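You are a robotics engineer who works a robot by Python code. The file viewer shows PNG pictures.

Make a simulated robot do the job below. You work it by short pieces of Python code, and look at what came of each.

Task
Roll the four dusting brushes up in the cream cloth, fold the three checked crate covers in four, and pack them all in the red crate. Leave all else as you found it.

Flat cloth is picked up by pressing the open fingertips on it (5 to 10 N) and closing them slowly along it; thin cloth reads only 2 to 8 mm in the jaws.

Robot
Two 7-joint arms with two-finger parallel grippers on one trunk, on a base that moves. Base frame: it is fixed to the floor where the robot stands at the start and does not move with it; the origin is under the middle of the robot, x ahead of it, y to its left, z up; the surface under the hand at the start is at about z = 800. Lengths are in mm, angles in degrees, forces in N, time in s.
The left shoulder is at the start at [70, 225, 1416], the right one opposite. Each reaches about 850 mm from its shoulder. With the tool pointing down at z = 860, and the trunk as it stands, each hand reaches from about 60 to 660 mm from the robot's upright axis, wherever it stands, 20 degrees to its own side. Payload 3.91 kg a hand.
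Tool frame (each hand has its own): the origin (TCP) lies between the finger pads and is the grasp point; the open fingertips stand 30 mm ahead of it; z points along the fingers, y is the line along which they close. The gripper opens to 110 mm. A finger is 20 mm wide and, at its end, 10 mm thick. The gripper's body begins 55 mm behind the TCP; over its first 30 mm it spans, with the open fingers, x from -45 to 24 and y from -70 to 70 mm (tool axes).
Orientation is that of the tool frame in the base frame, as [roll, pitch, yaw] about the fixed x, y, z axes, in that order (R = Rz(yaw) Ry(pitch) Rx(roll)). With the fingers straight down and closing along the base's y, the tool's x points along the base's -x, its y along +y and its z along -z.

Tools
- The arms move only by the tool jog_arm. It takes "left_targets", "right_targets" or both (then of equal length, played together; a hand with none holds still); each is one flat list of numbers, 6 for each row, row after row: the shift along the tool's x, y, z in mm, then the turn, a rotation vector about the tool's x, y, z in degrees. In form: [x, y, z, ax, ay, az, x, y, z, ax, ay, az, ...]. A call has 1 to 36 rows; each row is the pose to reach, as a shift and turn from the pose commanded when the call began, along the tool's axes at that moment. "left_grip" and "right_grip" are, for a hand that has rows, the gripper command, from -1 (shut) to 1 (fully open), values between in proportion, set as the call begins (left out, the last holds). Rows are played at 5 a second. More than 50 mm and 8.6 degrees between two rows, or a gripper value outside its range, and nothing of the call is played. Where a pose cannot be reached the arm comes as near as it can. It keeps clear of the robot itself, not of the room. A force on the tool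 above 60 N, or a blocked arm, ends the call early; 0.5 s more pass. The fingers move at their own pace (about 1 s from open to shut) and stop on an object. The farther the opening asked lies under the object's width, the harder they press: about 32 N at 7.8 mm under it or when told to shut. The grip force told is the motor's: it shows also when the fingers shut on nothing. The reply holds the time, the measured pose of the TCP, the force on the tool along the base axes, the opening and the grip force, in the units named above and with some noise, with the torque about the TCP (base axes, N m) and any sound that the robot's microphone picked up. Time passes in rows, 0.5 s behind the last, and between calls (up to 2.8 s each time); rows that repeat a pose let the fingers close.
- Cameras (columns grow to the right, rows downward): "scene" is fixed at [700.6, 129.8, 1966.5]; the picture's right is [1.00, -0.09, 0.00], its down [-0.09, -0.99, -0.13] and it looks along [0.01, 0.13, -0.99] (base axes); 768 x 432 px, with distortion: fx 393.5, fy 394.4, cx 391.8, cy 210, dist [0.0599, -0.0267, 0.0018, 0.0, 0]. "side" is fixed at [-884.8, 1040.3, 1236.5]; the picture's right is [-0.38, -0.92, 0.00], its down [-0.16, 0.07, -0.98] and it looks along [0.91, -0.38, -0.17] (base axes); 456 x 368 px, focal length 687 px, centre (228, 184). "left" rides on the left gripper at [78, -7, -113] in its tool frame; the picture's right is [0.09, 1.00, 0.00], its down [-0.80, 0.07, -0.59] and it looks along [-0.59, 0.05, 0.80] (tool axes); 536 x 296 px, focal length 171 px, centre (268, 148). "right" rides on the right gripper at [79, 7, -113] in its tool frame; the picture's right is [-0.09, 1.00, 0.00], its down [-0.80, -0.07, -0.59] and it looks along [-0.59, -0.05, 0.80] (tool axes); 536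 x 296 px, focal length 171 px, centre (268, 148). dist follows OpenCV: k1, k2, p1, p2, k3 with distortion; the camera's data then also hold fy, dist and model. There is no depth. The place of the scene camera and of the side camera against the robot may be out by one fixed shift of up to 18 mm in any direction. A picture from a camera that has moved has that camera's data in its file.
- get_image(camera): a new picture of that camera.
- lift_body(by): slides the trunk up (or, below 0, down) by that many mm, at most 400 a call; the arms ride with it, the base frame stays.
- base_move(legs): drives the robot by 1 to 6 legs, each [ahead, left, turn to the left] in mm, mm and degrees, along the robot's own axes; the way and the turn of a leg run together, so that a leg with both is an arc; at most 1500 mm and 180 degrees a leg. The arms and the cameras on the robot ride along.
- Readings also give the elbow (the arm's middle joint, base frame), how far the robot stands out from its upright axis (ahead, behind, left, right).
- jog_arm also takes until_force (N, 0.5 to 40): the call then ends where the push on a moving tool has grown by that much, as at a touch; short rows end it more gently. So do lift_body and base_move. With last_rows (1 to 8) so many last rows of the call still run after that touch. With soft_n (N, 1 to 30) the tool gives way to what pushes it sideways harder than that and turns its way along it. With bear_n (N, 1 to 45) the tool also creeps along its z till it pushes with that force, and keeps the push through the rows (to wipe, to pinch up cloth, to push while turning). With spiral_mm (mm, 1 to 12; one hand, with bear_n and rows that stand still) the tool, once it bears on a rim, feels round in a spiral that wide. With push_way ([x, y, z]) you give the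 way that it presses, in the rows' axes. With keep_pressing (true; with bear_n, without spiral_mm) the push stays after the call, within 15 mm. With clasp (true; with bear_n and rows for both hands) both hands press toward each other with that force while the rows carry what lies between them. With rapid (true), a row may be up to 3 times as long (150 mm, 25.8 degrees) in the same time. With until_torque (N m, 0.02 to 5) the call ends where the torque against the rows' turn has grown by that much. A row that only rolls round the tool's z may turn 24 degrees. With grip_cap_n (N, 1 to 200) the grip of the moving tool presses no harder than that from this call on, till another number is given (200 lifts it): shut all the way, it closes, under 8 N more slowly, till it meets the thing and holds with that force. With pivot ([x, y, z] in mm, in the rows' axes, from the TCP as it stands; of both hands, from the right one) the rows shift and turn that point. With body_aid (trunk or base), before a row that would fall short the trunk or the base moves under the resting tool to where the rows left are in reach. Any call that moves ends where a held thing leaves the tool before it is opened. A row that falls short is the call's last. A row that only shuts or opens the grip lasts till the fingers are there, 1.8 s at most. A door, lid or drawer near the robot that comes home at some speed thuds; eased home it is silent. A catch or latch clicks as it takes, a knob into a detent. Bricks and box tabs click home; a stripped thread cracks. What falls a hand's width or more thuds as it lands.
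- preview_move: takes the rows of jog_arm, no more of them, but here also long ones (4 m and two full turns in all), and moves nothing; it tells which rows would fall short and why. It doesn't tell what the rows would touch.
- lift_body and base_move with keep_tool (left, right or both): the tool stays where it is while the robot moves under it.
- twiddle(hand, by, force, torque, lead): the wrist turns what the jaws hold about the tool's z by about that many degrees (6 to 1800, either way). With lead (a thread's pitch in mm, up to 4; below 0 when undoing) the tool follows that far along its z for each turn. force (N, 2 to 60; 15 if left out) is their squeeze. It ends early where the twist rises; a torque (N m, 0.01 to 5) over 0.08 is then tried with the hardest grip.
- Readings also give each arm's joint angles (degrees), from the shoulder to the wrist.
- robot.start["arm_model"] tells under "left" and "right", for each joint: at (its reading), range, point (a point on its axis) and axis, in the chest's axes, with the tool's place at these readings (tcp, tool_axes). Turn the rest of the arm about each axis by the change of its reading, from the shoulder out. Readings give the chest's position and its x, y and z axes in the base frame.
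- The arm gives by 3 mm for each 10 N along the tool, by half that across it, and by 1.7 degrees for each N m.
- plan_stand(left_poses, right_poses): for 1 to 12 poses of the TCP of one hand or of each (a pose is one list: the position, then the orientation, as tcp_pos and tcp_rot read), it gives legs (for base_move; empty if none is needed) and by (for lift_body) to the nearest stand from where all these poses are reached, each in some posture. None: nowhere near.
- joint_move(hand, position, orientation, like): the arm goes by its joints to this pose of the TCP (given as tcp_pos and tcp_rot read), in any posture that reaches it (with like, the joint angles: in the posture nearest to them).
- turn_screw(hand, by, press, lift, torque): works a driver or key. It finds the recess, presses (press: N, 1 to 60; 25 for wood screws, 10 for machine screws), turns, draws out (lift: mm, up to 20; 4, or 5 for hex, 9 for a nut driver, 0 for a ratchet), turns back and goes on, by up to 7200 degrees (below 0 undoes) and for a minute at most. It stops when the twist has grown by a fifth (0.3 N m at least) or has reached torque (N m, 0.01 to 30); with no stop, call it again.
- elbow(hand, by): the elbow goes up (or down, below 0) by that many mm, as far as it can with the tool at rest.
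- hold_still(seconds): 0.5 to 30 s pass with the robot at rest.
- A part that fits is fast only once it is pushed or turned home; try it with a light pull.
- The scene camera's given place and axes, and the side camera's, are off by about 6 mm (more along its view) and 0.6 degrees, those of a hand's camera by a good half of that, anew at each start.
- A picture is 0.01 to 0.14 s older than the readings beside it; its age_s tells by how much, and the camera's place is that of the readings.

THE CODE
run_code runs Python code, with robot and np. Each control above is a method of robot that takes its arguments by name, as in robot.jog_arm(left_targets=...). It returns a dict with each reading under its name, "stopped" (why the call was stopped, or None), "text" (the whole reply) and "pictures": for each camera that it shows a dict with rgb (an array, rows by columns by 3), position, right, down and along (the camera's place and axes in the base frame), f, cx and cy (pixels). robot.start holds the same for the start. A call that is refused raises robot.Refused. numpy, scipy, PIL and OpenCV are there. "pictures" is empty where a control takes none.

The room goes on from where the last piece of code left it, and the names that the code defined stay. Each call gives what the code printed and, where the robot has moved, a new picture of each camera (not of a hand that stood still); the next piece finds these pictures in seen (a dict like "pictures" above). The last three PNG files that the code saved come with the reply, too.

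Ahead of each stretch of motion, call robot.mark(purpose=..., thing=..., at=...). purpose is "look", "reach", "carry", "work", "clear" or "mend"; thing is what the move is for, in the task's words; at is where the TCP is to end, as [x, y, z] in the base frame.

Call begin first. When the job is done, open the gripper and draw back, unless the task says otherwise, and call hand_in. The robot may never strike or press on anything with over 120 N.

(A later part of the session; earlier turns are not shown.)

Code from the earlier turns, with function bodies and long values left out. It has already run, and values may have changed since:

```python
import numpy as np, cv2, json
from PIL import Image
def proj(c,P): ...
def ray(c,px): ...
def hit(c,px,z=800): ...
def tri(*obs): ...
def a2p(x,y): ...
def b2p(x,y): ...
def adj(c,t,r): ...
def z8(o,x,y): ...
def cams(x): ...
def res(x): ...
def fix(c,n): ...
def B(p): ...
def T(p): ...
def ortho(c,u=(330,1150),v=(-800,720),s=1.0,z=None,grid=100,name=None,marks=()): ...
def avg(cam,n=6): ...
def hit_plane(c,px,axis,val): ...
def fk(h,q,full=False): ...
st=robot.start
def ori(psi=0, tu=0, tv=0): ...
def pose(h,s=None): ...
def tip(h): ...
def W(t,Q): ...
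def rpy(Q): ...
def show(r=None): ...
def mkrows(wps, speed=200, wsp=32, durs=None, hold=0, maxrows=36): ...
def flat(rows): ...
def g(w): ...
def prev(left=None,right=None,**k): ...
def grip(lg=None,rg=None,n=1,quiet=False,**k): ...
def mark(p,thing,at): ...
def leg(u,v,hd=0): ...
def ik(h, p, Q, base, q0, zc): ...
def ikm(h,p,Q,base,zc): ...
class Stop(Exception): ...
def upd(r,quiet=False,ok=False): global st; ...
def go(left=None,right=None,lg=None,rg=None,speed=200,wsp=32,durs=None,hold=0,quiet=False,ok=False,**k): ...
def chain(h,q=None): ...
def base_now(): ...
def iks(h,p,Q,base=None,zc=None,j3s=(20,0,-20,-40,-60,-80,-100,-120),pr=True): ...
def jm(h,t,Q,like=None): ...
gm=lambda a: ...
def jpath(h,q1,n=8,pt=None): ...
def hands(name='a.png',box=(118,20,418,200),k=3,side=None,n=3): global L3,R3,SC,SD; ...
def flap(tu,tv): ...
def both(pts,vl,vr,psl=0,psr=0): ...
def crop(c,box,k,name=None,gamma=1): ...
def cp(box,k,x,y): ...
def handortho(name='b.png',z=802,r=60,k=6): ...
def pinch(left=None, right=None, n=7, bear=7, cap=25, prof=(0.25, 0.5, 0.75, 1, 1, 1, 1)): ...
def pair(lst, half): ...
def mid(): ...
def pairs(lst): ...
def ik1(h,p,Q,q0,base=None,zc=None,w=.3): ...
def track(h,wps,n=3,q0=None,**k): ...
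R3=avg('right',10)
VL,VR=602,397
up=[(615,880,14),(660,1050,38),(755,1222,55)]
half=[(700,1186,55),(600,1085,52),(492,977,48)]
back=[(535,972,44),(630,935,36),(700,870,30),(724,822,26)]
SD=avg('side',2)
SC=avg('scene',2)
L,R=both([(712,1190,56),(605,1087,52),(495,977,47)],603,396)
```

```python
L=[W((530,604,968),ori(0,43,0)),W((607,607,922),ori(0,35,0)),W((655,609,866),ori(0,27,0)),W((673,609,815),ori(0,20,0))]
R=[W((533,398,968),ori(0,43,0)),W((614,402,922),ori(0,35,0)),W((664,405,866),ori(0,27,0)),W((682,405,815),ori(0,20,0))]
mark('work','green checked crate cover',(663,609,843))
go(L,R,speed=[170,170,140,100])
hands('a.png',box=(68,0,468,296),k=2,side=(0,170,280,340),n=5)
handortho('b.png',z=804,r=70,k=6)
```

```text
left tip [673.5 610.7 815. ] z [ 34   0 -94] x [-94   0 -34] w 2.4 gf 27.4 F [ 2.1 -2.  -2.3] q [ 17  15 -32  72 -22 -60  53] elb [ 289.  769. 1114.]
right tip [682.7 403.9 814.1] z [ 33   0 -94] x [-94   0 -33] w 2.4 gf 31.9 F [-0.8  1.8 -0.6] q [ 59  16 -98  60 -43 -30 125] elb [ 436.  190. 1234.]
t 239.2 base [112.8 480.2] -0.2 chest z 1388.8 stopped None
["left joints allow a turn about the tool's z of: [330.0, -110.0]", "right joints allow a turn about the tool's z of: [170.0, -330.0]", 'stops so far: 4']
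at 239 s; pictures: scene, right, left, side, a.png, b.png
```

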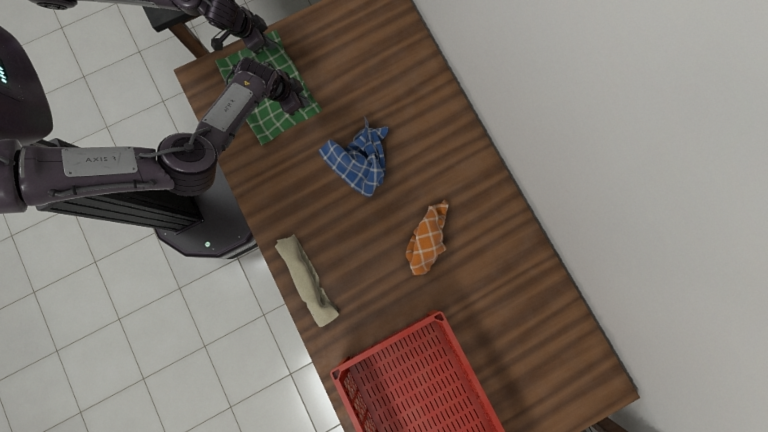

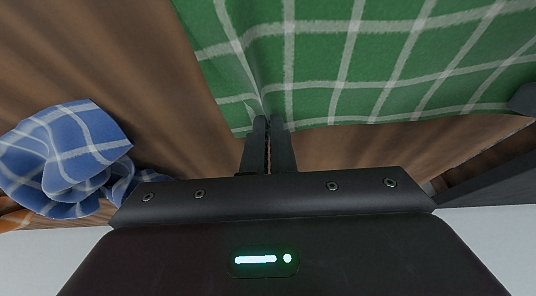

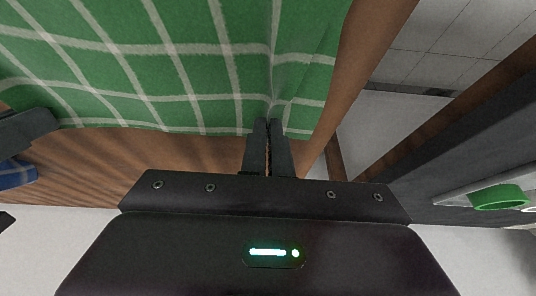

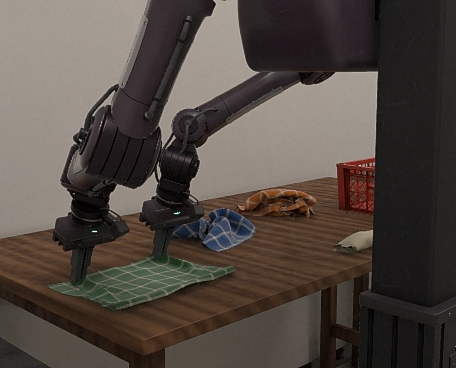

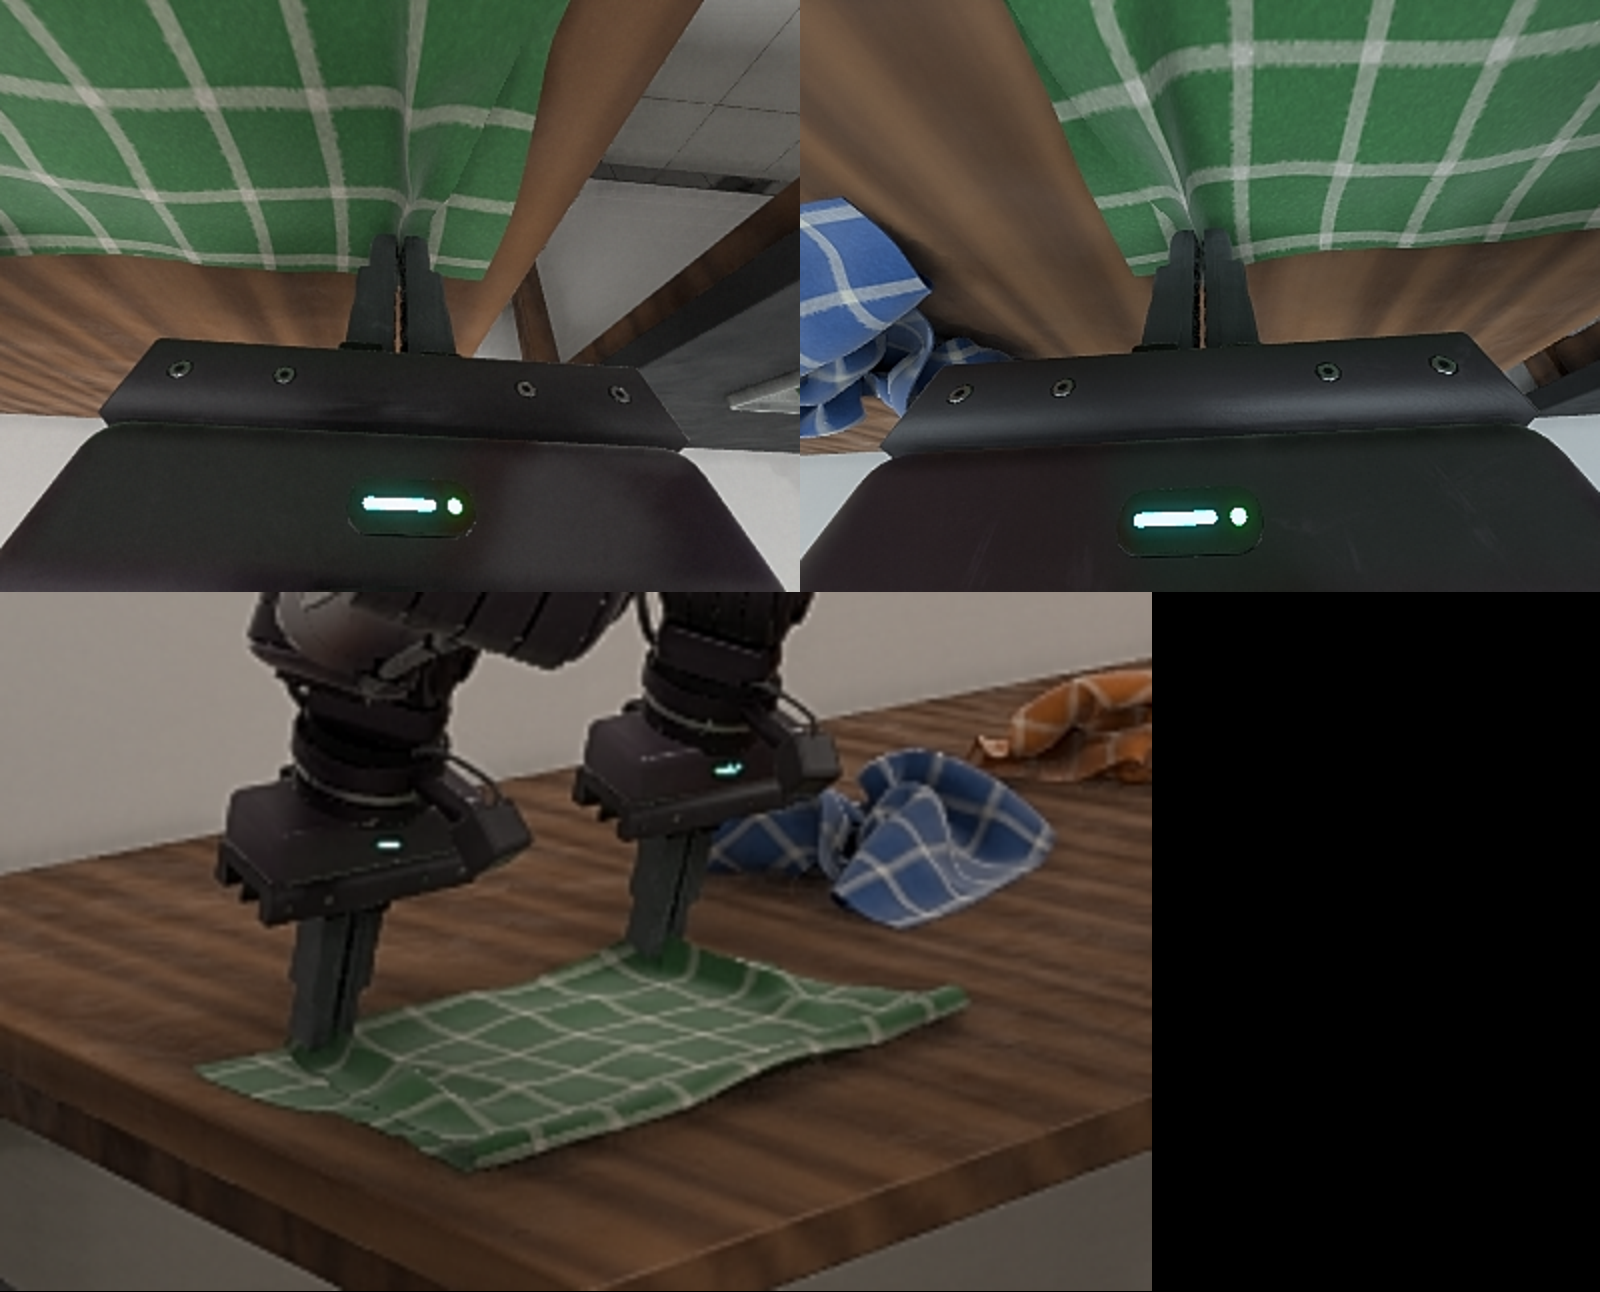

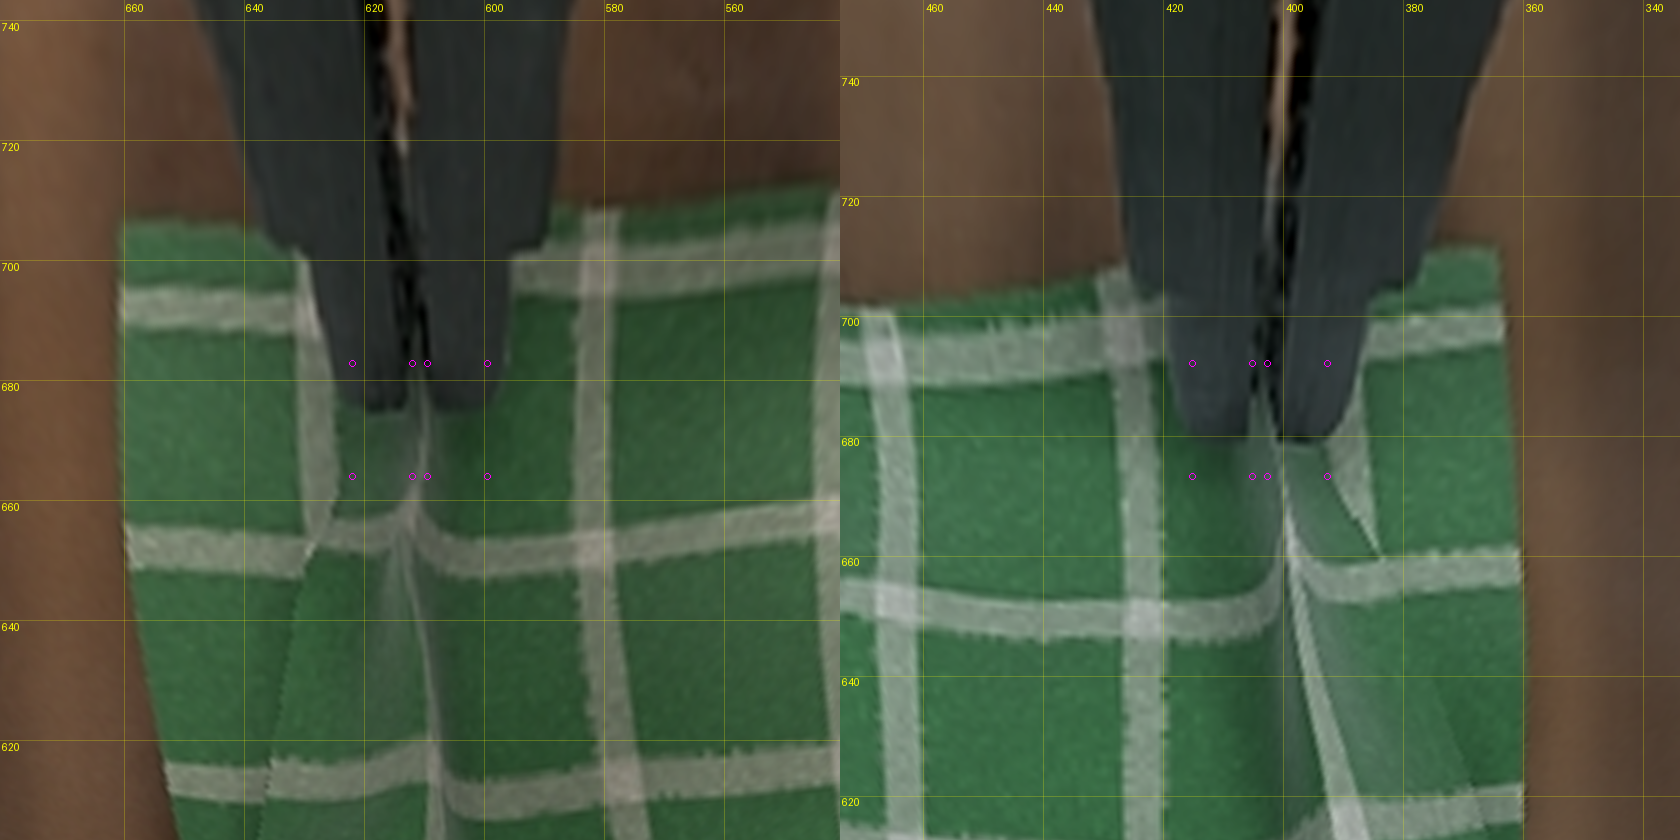

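```python
mark('clear','green checked crate cover',(655,622,890))
L=[W((673,624,817),ori(0,20,0)),W((668,626,862),ori(-8,18,0))]
R=[W((682,391,816),ori(0,20,0)),W((672,388,862),ori(0,18,0))]
go(L,R,lg=46,rg=46,durs=[.75,.5],quiet=True)
hands('a.png',box=(68,0,468,296),k=2,side=(0,170,280,340),n=5)
for base,zc in (((113,480,0),1240),((165,480,0),1310),((205,400,0),1389),((190,430,0),1350)):
    print(base,zc)
    for lab,lp,rp in (('grasp',W((697,508,802),ori(180,-6,0)),W((497,508,802),ori(0,0,0))),('lift',W((697,508,950),ori(180,0,0)),W((497,508,950),ori(0,0,0)))):
        a=iks('left',*lp,base=base,zc=zc,j3s=(-110,),pr=False)[0];b=iks('right',*rp,base=base,zc=zc,j3s=(-110,),pr=False)[0]
        print('  ',lab,'L',a[0].round(),round(a[1],1),'R',b[0].round(),round(b[1],1))
```

```text
(113, 480, 0) 1240
   grasp L [  77.  -16. -110.   12.  -78.   16.  -59.] 5.6 R [  79.    7. -106.   90.  -72.  -10.  171.] 12.4
   lift L [ 100.    2. -110.   55.  -79.   19.  -37.] 0.0 R [ 112.    6. -111.  106.  -67.   16. -171.] 2.9
(165, 480, 0) 1310
   grasp L [  72.   -4. -110.   36.  -69.    8.  -46.] 0.0 R [  67.    7. -108.   90.  -69.  -22.  171.] 7.3
   lift L [  94.    9. -110.   72.  -73.   10.  -26.] 0.0 R [  98.    6. -110.  110.  -69.    1. -167.] 0.0
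(205, 400, 0) 1389
   grasp L [  65.    9. -110.   47.  -60.    1.  -49.] 0.0 R [  54.  -10. -110.   66.  -63.  -27.  166.] 0.0
   lift L [  84.   24. -110.   84.  -67.   -3.  -30.] 0.0 R [  80.  -10. -110.   92.  -72.  -10. -168.] 0.0
(190, 430, 0) 1350
   grasp L [  69.    6. -110.   48.  -64.    3.  -45.] 0.0 R [  61.   -3. -109.   78.  -67.  -25.  171.] 1.9
   lift L [  89.   19. -110.   81.  -70.    3.  -27.] 0.0 R [  89.   -5. -110.  101.  -71.   -4. -165.] 0.0
at 242 s; pictures: scene, right, left, side, a.png
```

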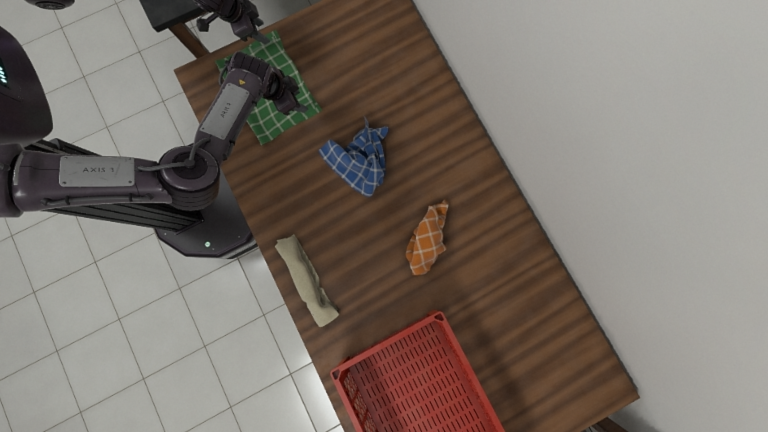

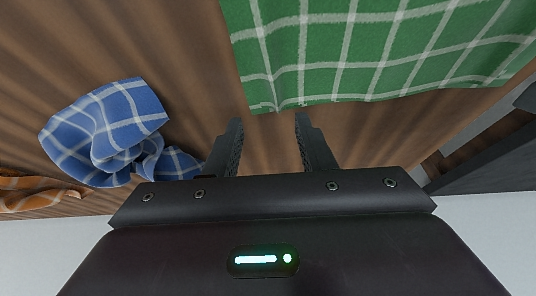

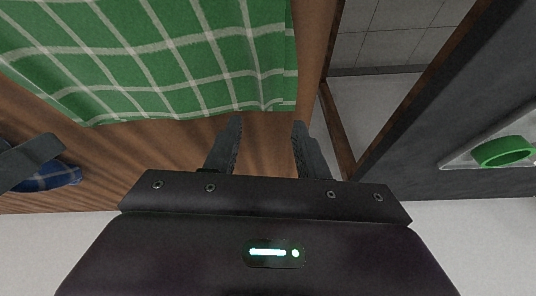

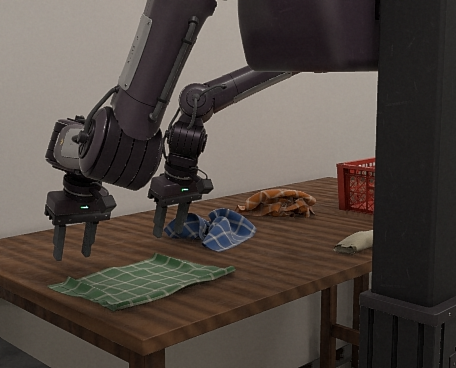

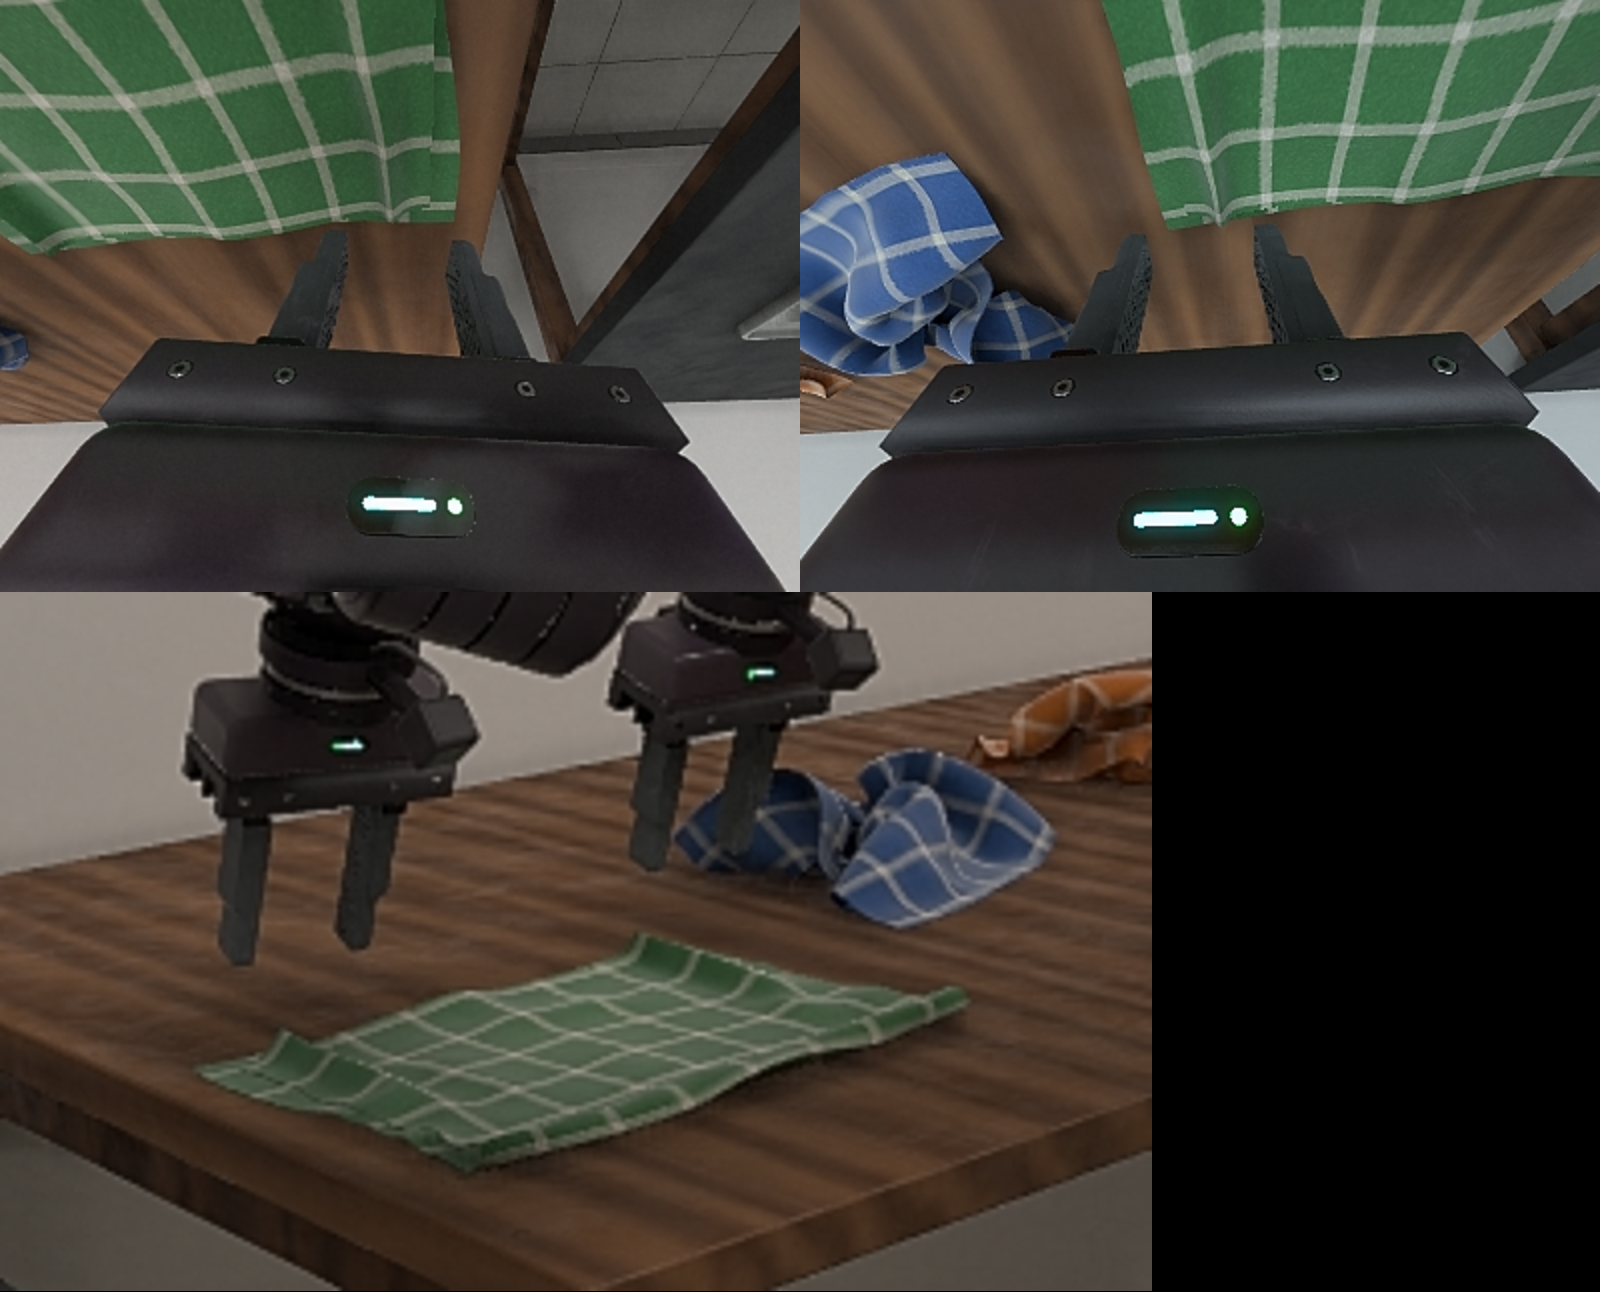

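```python
show()
SC=avg('scene',5)
I=Image.new('RGB',(1800,900))
I.paste(ortho(SC,(450,750),(340,690),2.55,z=803,grid=50),(0,0));I.paste(ortho(R3,(450,750),(340,690),2.55,z=803,grid=50),(900,0));I.save('b.png')
for base in ((113,480,25),(113,480,30),(130,480,25)):
    print(base)
    for h in ('left','right'):
        q,e,el=ik1(h,*pose(h),np.array(st[h+'_joint angles'],float),base=base);print('  keep',h,q.round(),round(e,1))
    a=iks('right',*W((695,510,802),ori(180,-6,0)),base=base,j3s=(-110,),pr=False)[0];print('  far R',a[0].round(),round(a[1],1))
    for z,tu in ((802,0),(950,10)):
        a=iks('left',*W((497,505,z),ori(0,tu,0)),base=base,j3s=(-40,),pr=False)[0];print('  near L',a[0].round(),round(a[1],1))
```

```text
left tip [667.4 626.  862. ] z [ 31   0 -95] x [-94  14 -31] w 46.2 gf 0.2 F [ 2.2 -2.  -1.9] q [ 15  16 -24  80 -35 -67  50] elb [ 280.  775. 1113.]
right tip [671.3 388.2 862. ] z [ 31   0 -95] x [-95   0 -31] w 45.8 gf 0.0 F [ 1.   0.4 -0.3] q [ 63  23 -96  73 -51 -32 130] elb [ 437.  154. 1257.]
t 241.5 base [112.8 480.2] -0.2 chest z 1389.1 stopped None
["left joints allow a turn about the tool's z of: [320.0, -150.0]", "right joints allow a turn about the tool's z of: [180.0, -340.0]", 'stops so far: 4']
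(113, 480, 25)
  keep left [ 36.  -9. -46.  48. -26. -59.  38.] 0.0
  keep right [ 58.  58. -97.  95. -45. -34. 142.] 0.0
  far R [  64.   14. -110.   32.  -59.   11.  -41.] 0.0
  near L [  8. -22. -45.  56.  34. -74. -10.] 11.7
  near L [ 10. -15. -40.  85. -67. -98.  83.] 0.0
(113, 480, 30)
  keep left [ 38. -16. -47.  40. -23. -57.  33.] 0.0
  keep right [ 57.  65. -98.  98. -42. -34. 143.] 0.0
  far R [  65.   25. -110.   45.  -56.    9.  -35.] 0.0
  near L [ 10. -22. -49.  54.  20. -75.   3.] 19.7
  near L [ 14. -21. -41.  76. -83. -98.  96.] 2.0
(130, 480, 25)
  keep left [ 32.  -6. -46.  55. -27. -62.  39.] 0.0
  keep right [ 57.  59. -97.  98. -45. -36. 143.] 0.0
  far R [  65.   18. -110.   42.  -58.    8.  -36.] 0.0
  near L [ 10. -12. -48.  64. -11. -80.  35.] 19.5
  near L [   7.  -14.  -40.   89.  -68. -100.   83.] 0.0
at 242 s; pictures: b.png
```

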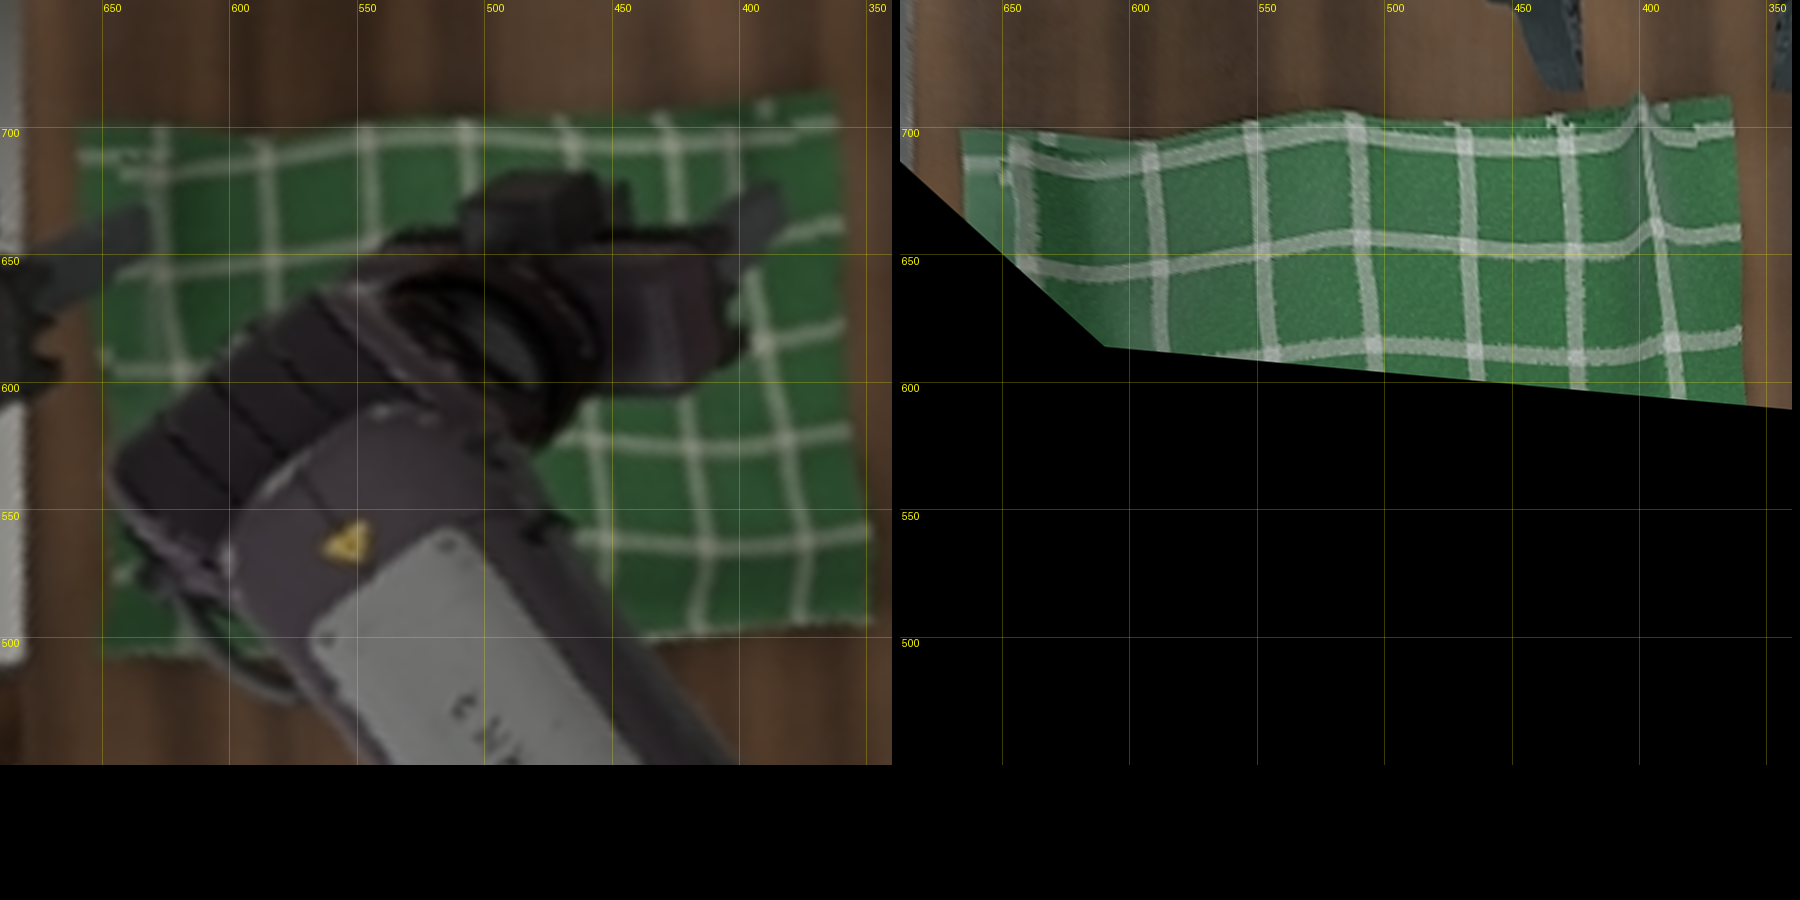

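```python
mark('reach','green checked crate cover',(658,626,890))
upd(robot.base_move(legs=[leg(190,420,0)],keep_tool='both'))
L=[W((690,580,862),ori(-90,8,0)),W((691,509,838),ori(-178,0,0))]
R=[W((560,440,862),ori(0,10,0)),W((503,498,842),ori(2,0,0))]
track('left',L,2);track('right',R,2)
r=prev(L,R,wsp=40)
```

```text
left tip [666.3 627.3 861.8] z [ 31   0 -95] x [-94  14 -31] w 46.2 gf 0.0 F [ 2.3 -1.7 -1.5] q [  0  24 -16  97 -42 -65  55] elb [ 279.  760. 1112.]
right tip [670.  389.7 862.1] z [ 32   0 -95] x [-95   0 -32] w 45.8 gf 0.1 F [ 2.3 -1.5  0.1] q [ 59  20 -97  83 -56 -42 144] elb [ 512.  113. 1239.]
t 244.2 base [191.2 418.4] 0.1 chest z 1388.8 stopped None
['stops so far: 4']
l [ 13  25 -23  87 -61 -62  34] 0.0 [ 340.  761. 1126.]
l [ 26  23 -34  76 -72 -59   8] 0.0 [ 399.  749. 1146.]
l [ 35  21 -46  68 -73 -51 -28] 0.0 [ 437.  735. 1165.]
l [ 44  14 -59  56 -73 -44 -66] 0.0 [ 474.  700. 1186.]
r [ 57  16 -95  85 -64 -43 151] 0.0 [ 507.  131. 1226.]
r [ 54  12 -95  87 -71 -44 160] 0.0 [ 501.  152. 1212.]
r [ 52   6 -94  82 -73 -41 160] 0.0 [ 497.  182. 1202.]
r [ 50   0 -94  75 -74 -38 160] 0.0 [ 489.  213. 1194.]
25 rows: every row is in reach
at 244 s; pictures: scene, side
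```

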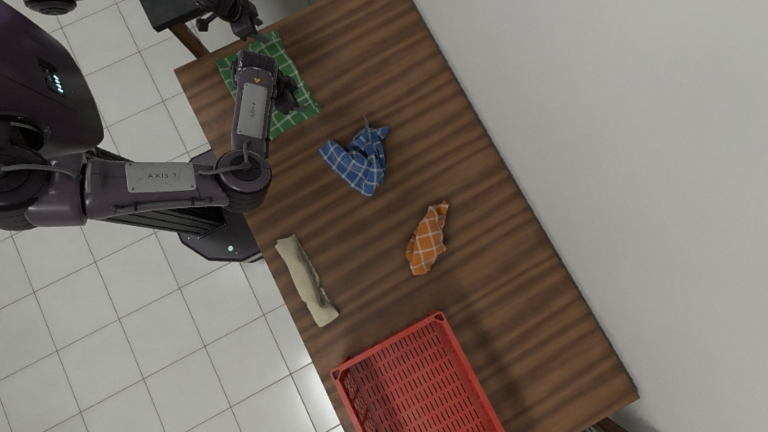

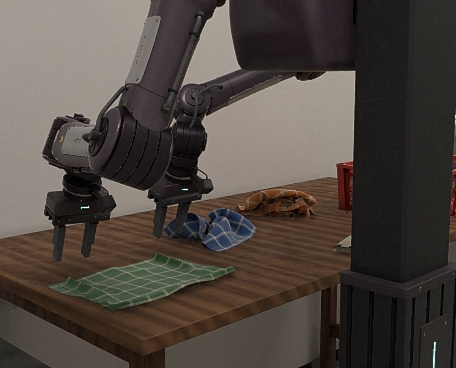

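```python
mark('reach','green checked crate cover',(691,509,868))
go(L,R,lg=54,rg=54,wsp=41)
hands('a.png',box=(68,0,468,296),k=2,side=(0,170,280,340),n=6)
handortho('b.png',z=804,r=70,k=6)
```

```text
left tip [690.7 507.8 837.7] z [   0    0 -100] x [100   3   0] w 54.1 gf 0.0 F [ 2.  -0.7 -0.2] q [ 45  15 -61  58 -74 -43 -63] elb [ 477.  705. 1188.]
right tip [503.6 498.  842.1] z [   0    0 -100] x [-100   -3    0] w 53.9 gf 0.1 F [ 0.7 -0.5  1.1] q [ 49   1 -93  77 -75 -39 161] elb [ 490.  210. 1191.]
t 250.3 base [191.2 418.4] 0.1 chest z 1388.9 stopped None
["left joints allow a turn about the tool's z of: [160.0, -260.0]", "right joints allow a turn about the tool's z of: [170.0, -230.0]", 'stops so far: 4']
at 250 s; pictures: scene, right, left, side, a.png, b.png
```

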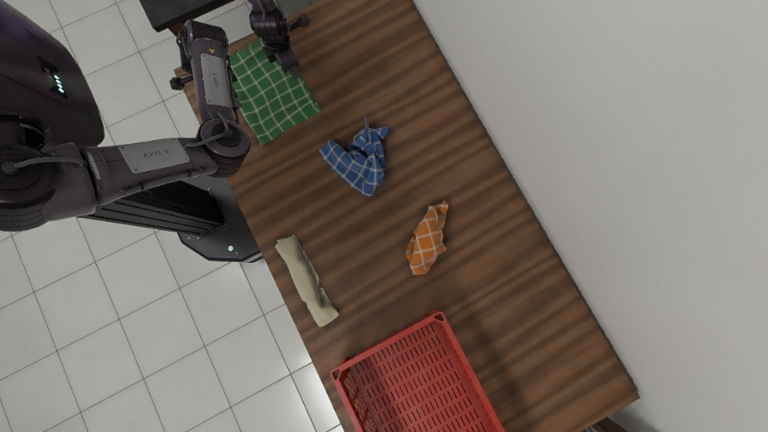

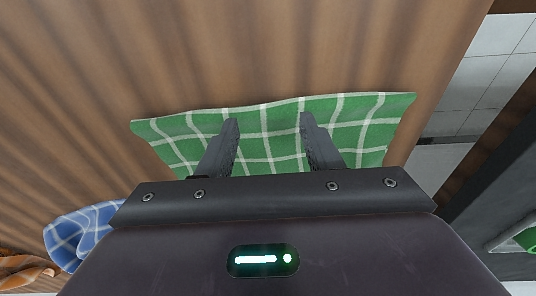

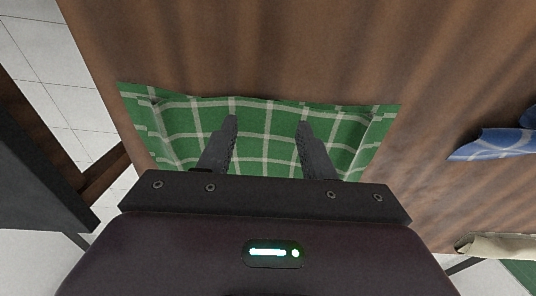

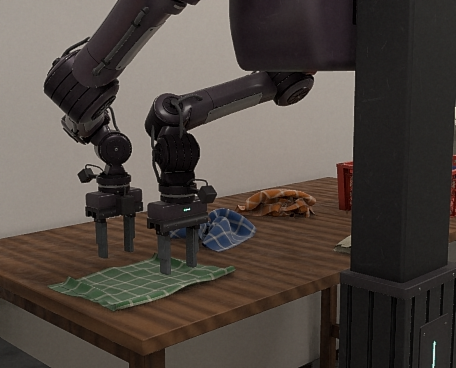

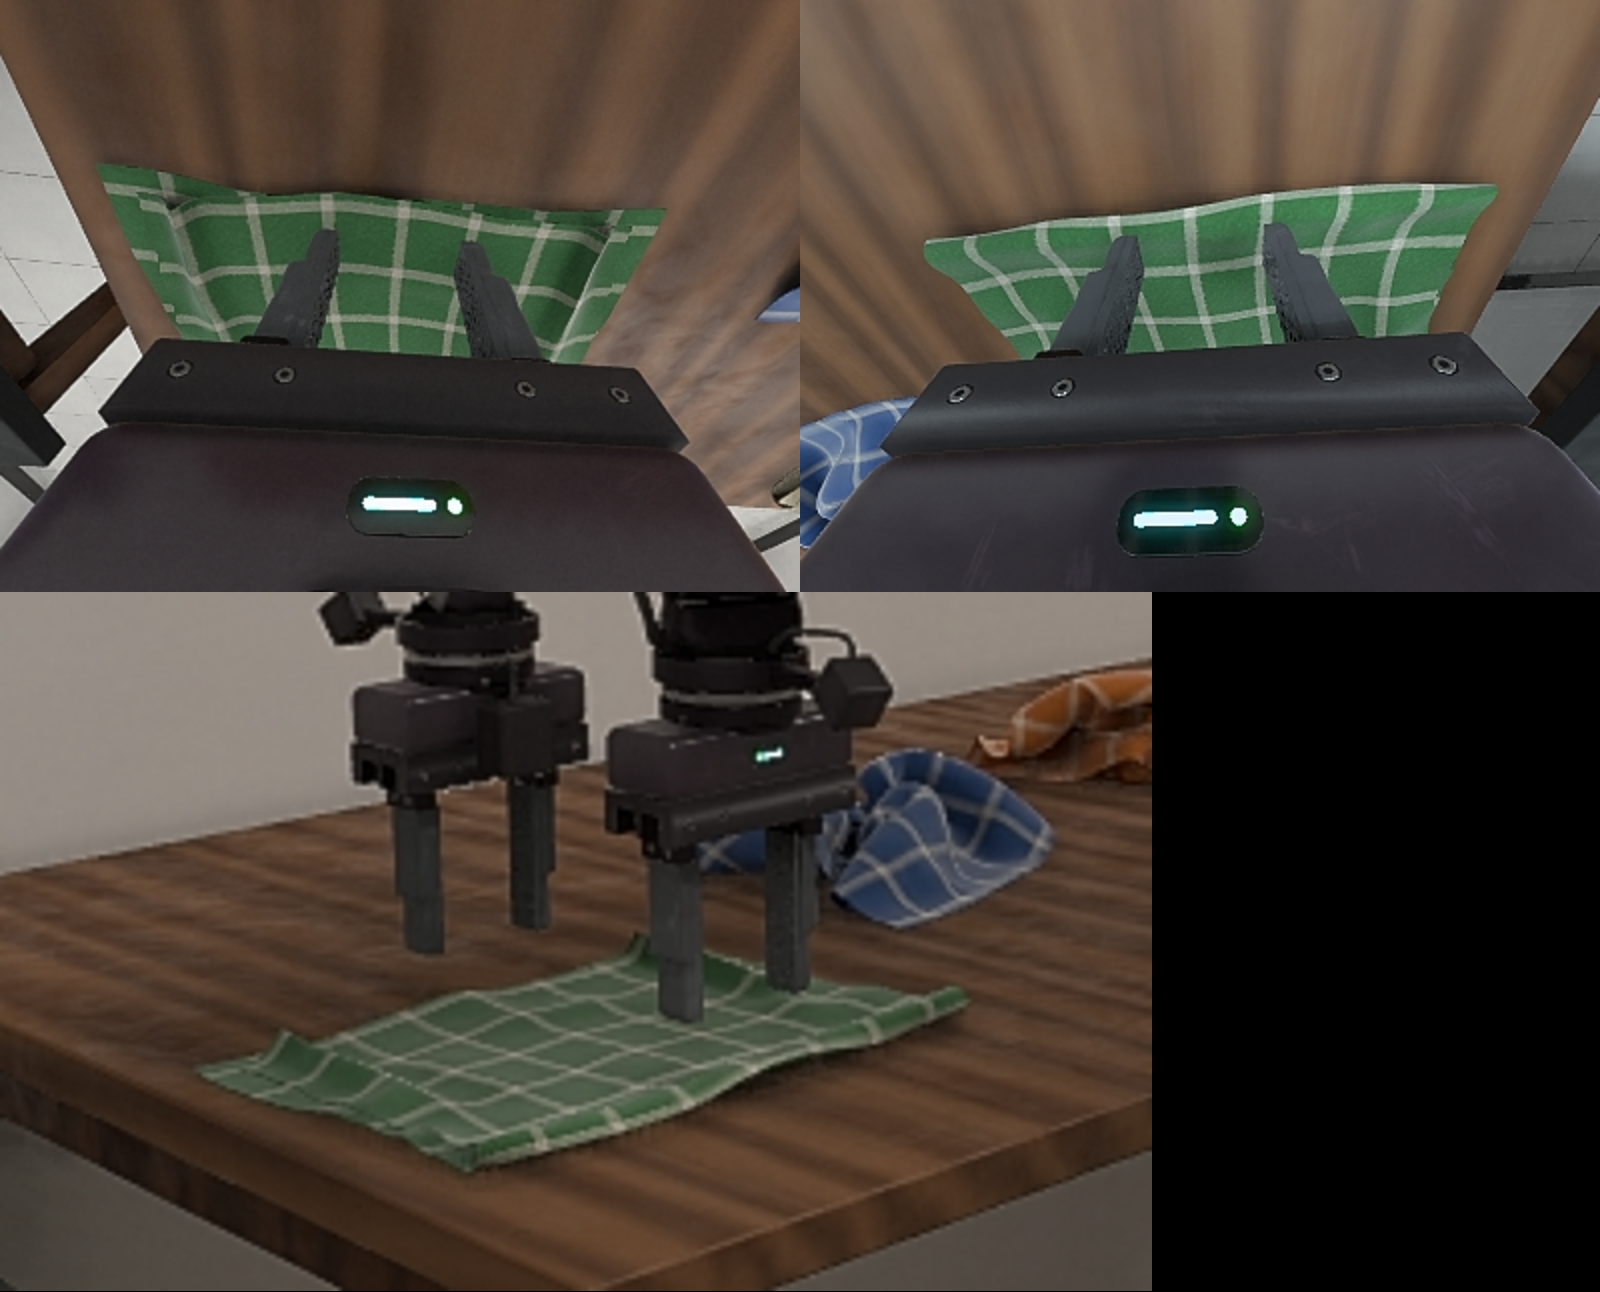

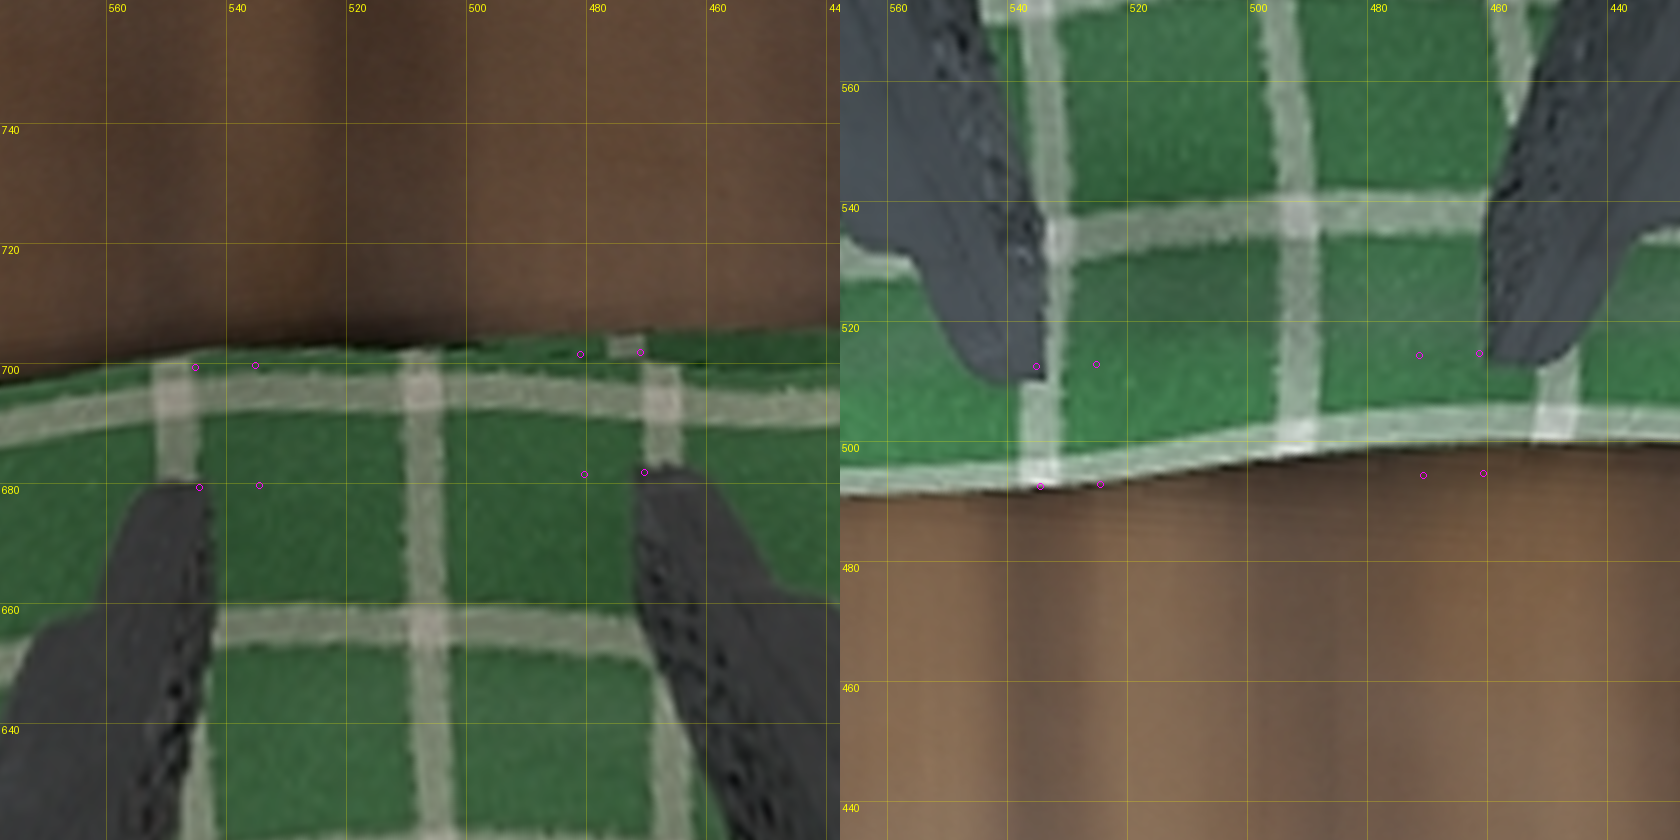

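```python
mark('reach','green checked crate cover',(691,512,831))
L=[W((691,511,818),ori(-178,0,0)),W((691,512,801.3),ori(-178,0,0))]
R=[W((506,495,820),ori(4,0,0)),W((507,495,800.8),ori(4,0,0))]
go(L,R,speed=[80,45],quiet=True)
pinch(left=(-1,25),right=(-1,25),bear=10)
hands('a.png',box=(168,60,368,180),k=4,side=(40,220,280,330),n=6)
```

```text
left tip [691.  536.8 803.8] z [   1    0 -100] x [100   3   1] w 11.0 gf 19.6 F [ 1.2 -2.3 10.4] q [ 44  17 -64  55 -66 -39 -70] elb [ 470.  715. 1184.]
right tip [506.2 520.3 801.9] z [   0    0 -100] x [-100   -8    0] w 2.2 gf 31.9 F [ 0.8 -0.4  9.7] q [ 46  -5 -96  65 -67 -38 150] elb [ 478.  240. 1183.]
t 253.8 base [191.2 418.4] 0.1 chest z 1388.9 stopped None
["left joints allow a turn about the tool's z of: [150.0, -230.0]", "right joints allow a turn about the tool's z of: [140.0, -150.0]", 'stops so far: 4']
at 254 s; pictures: scene, right, left, side, a.png
```

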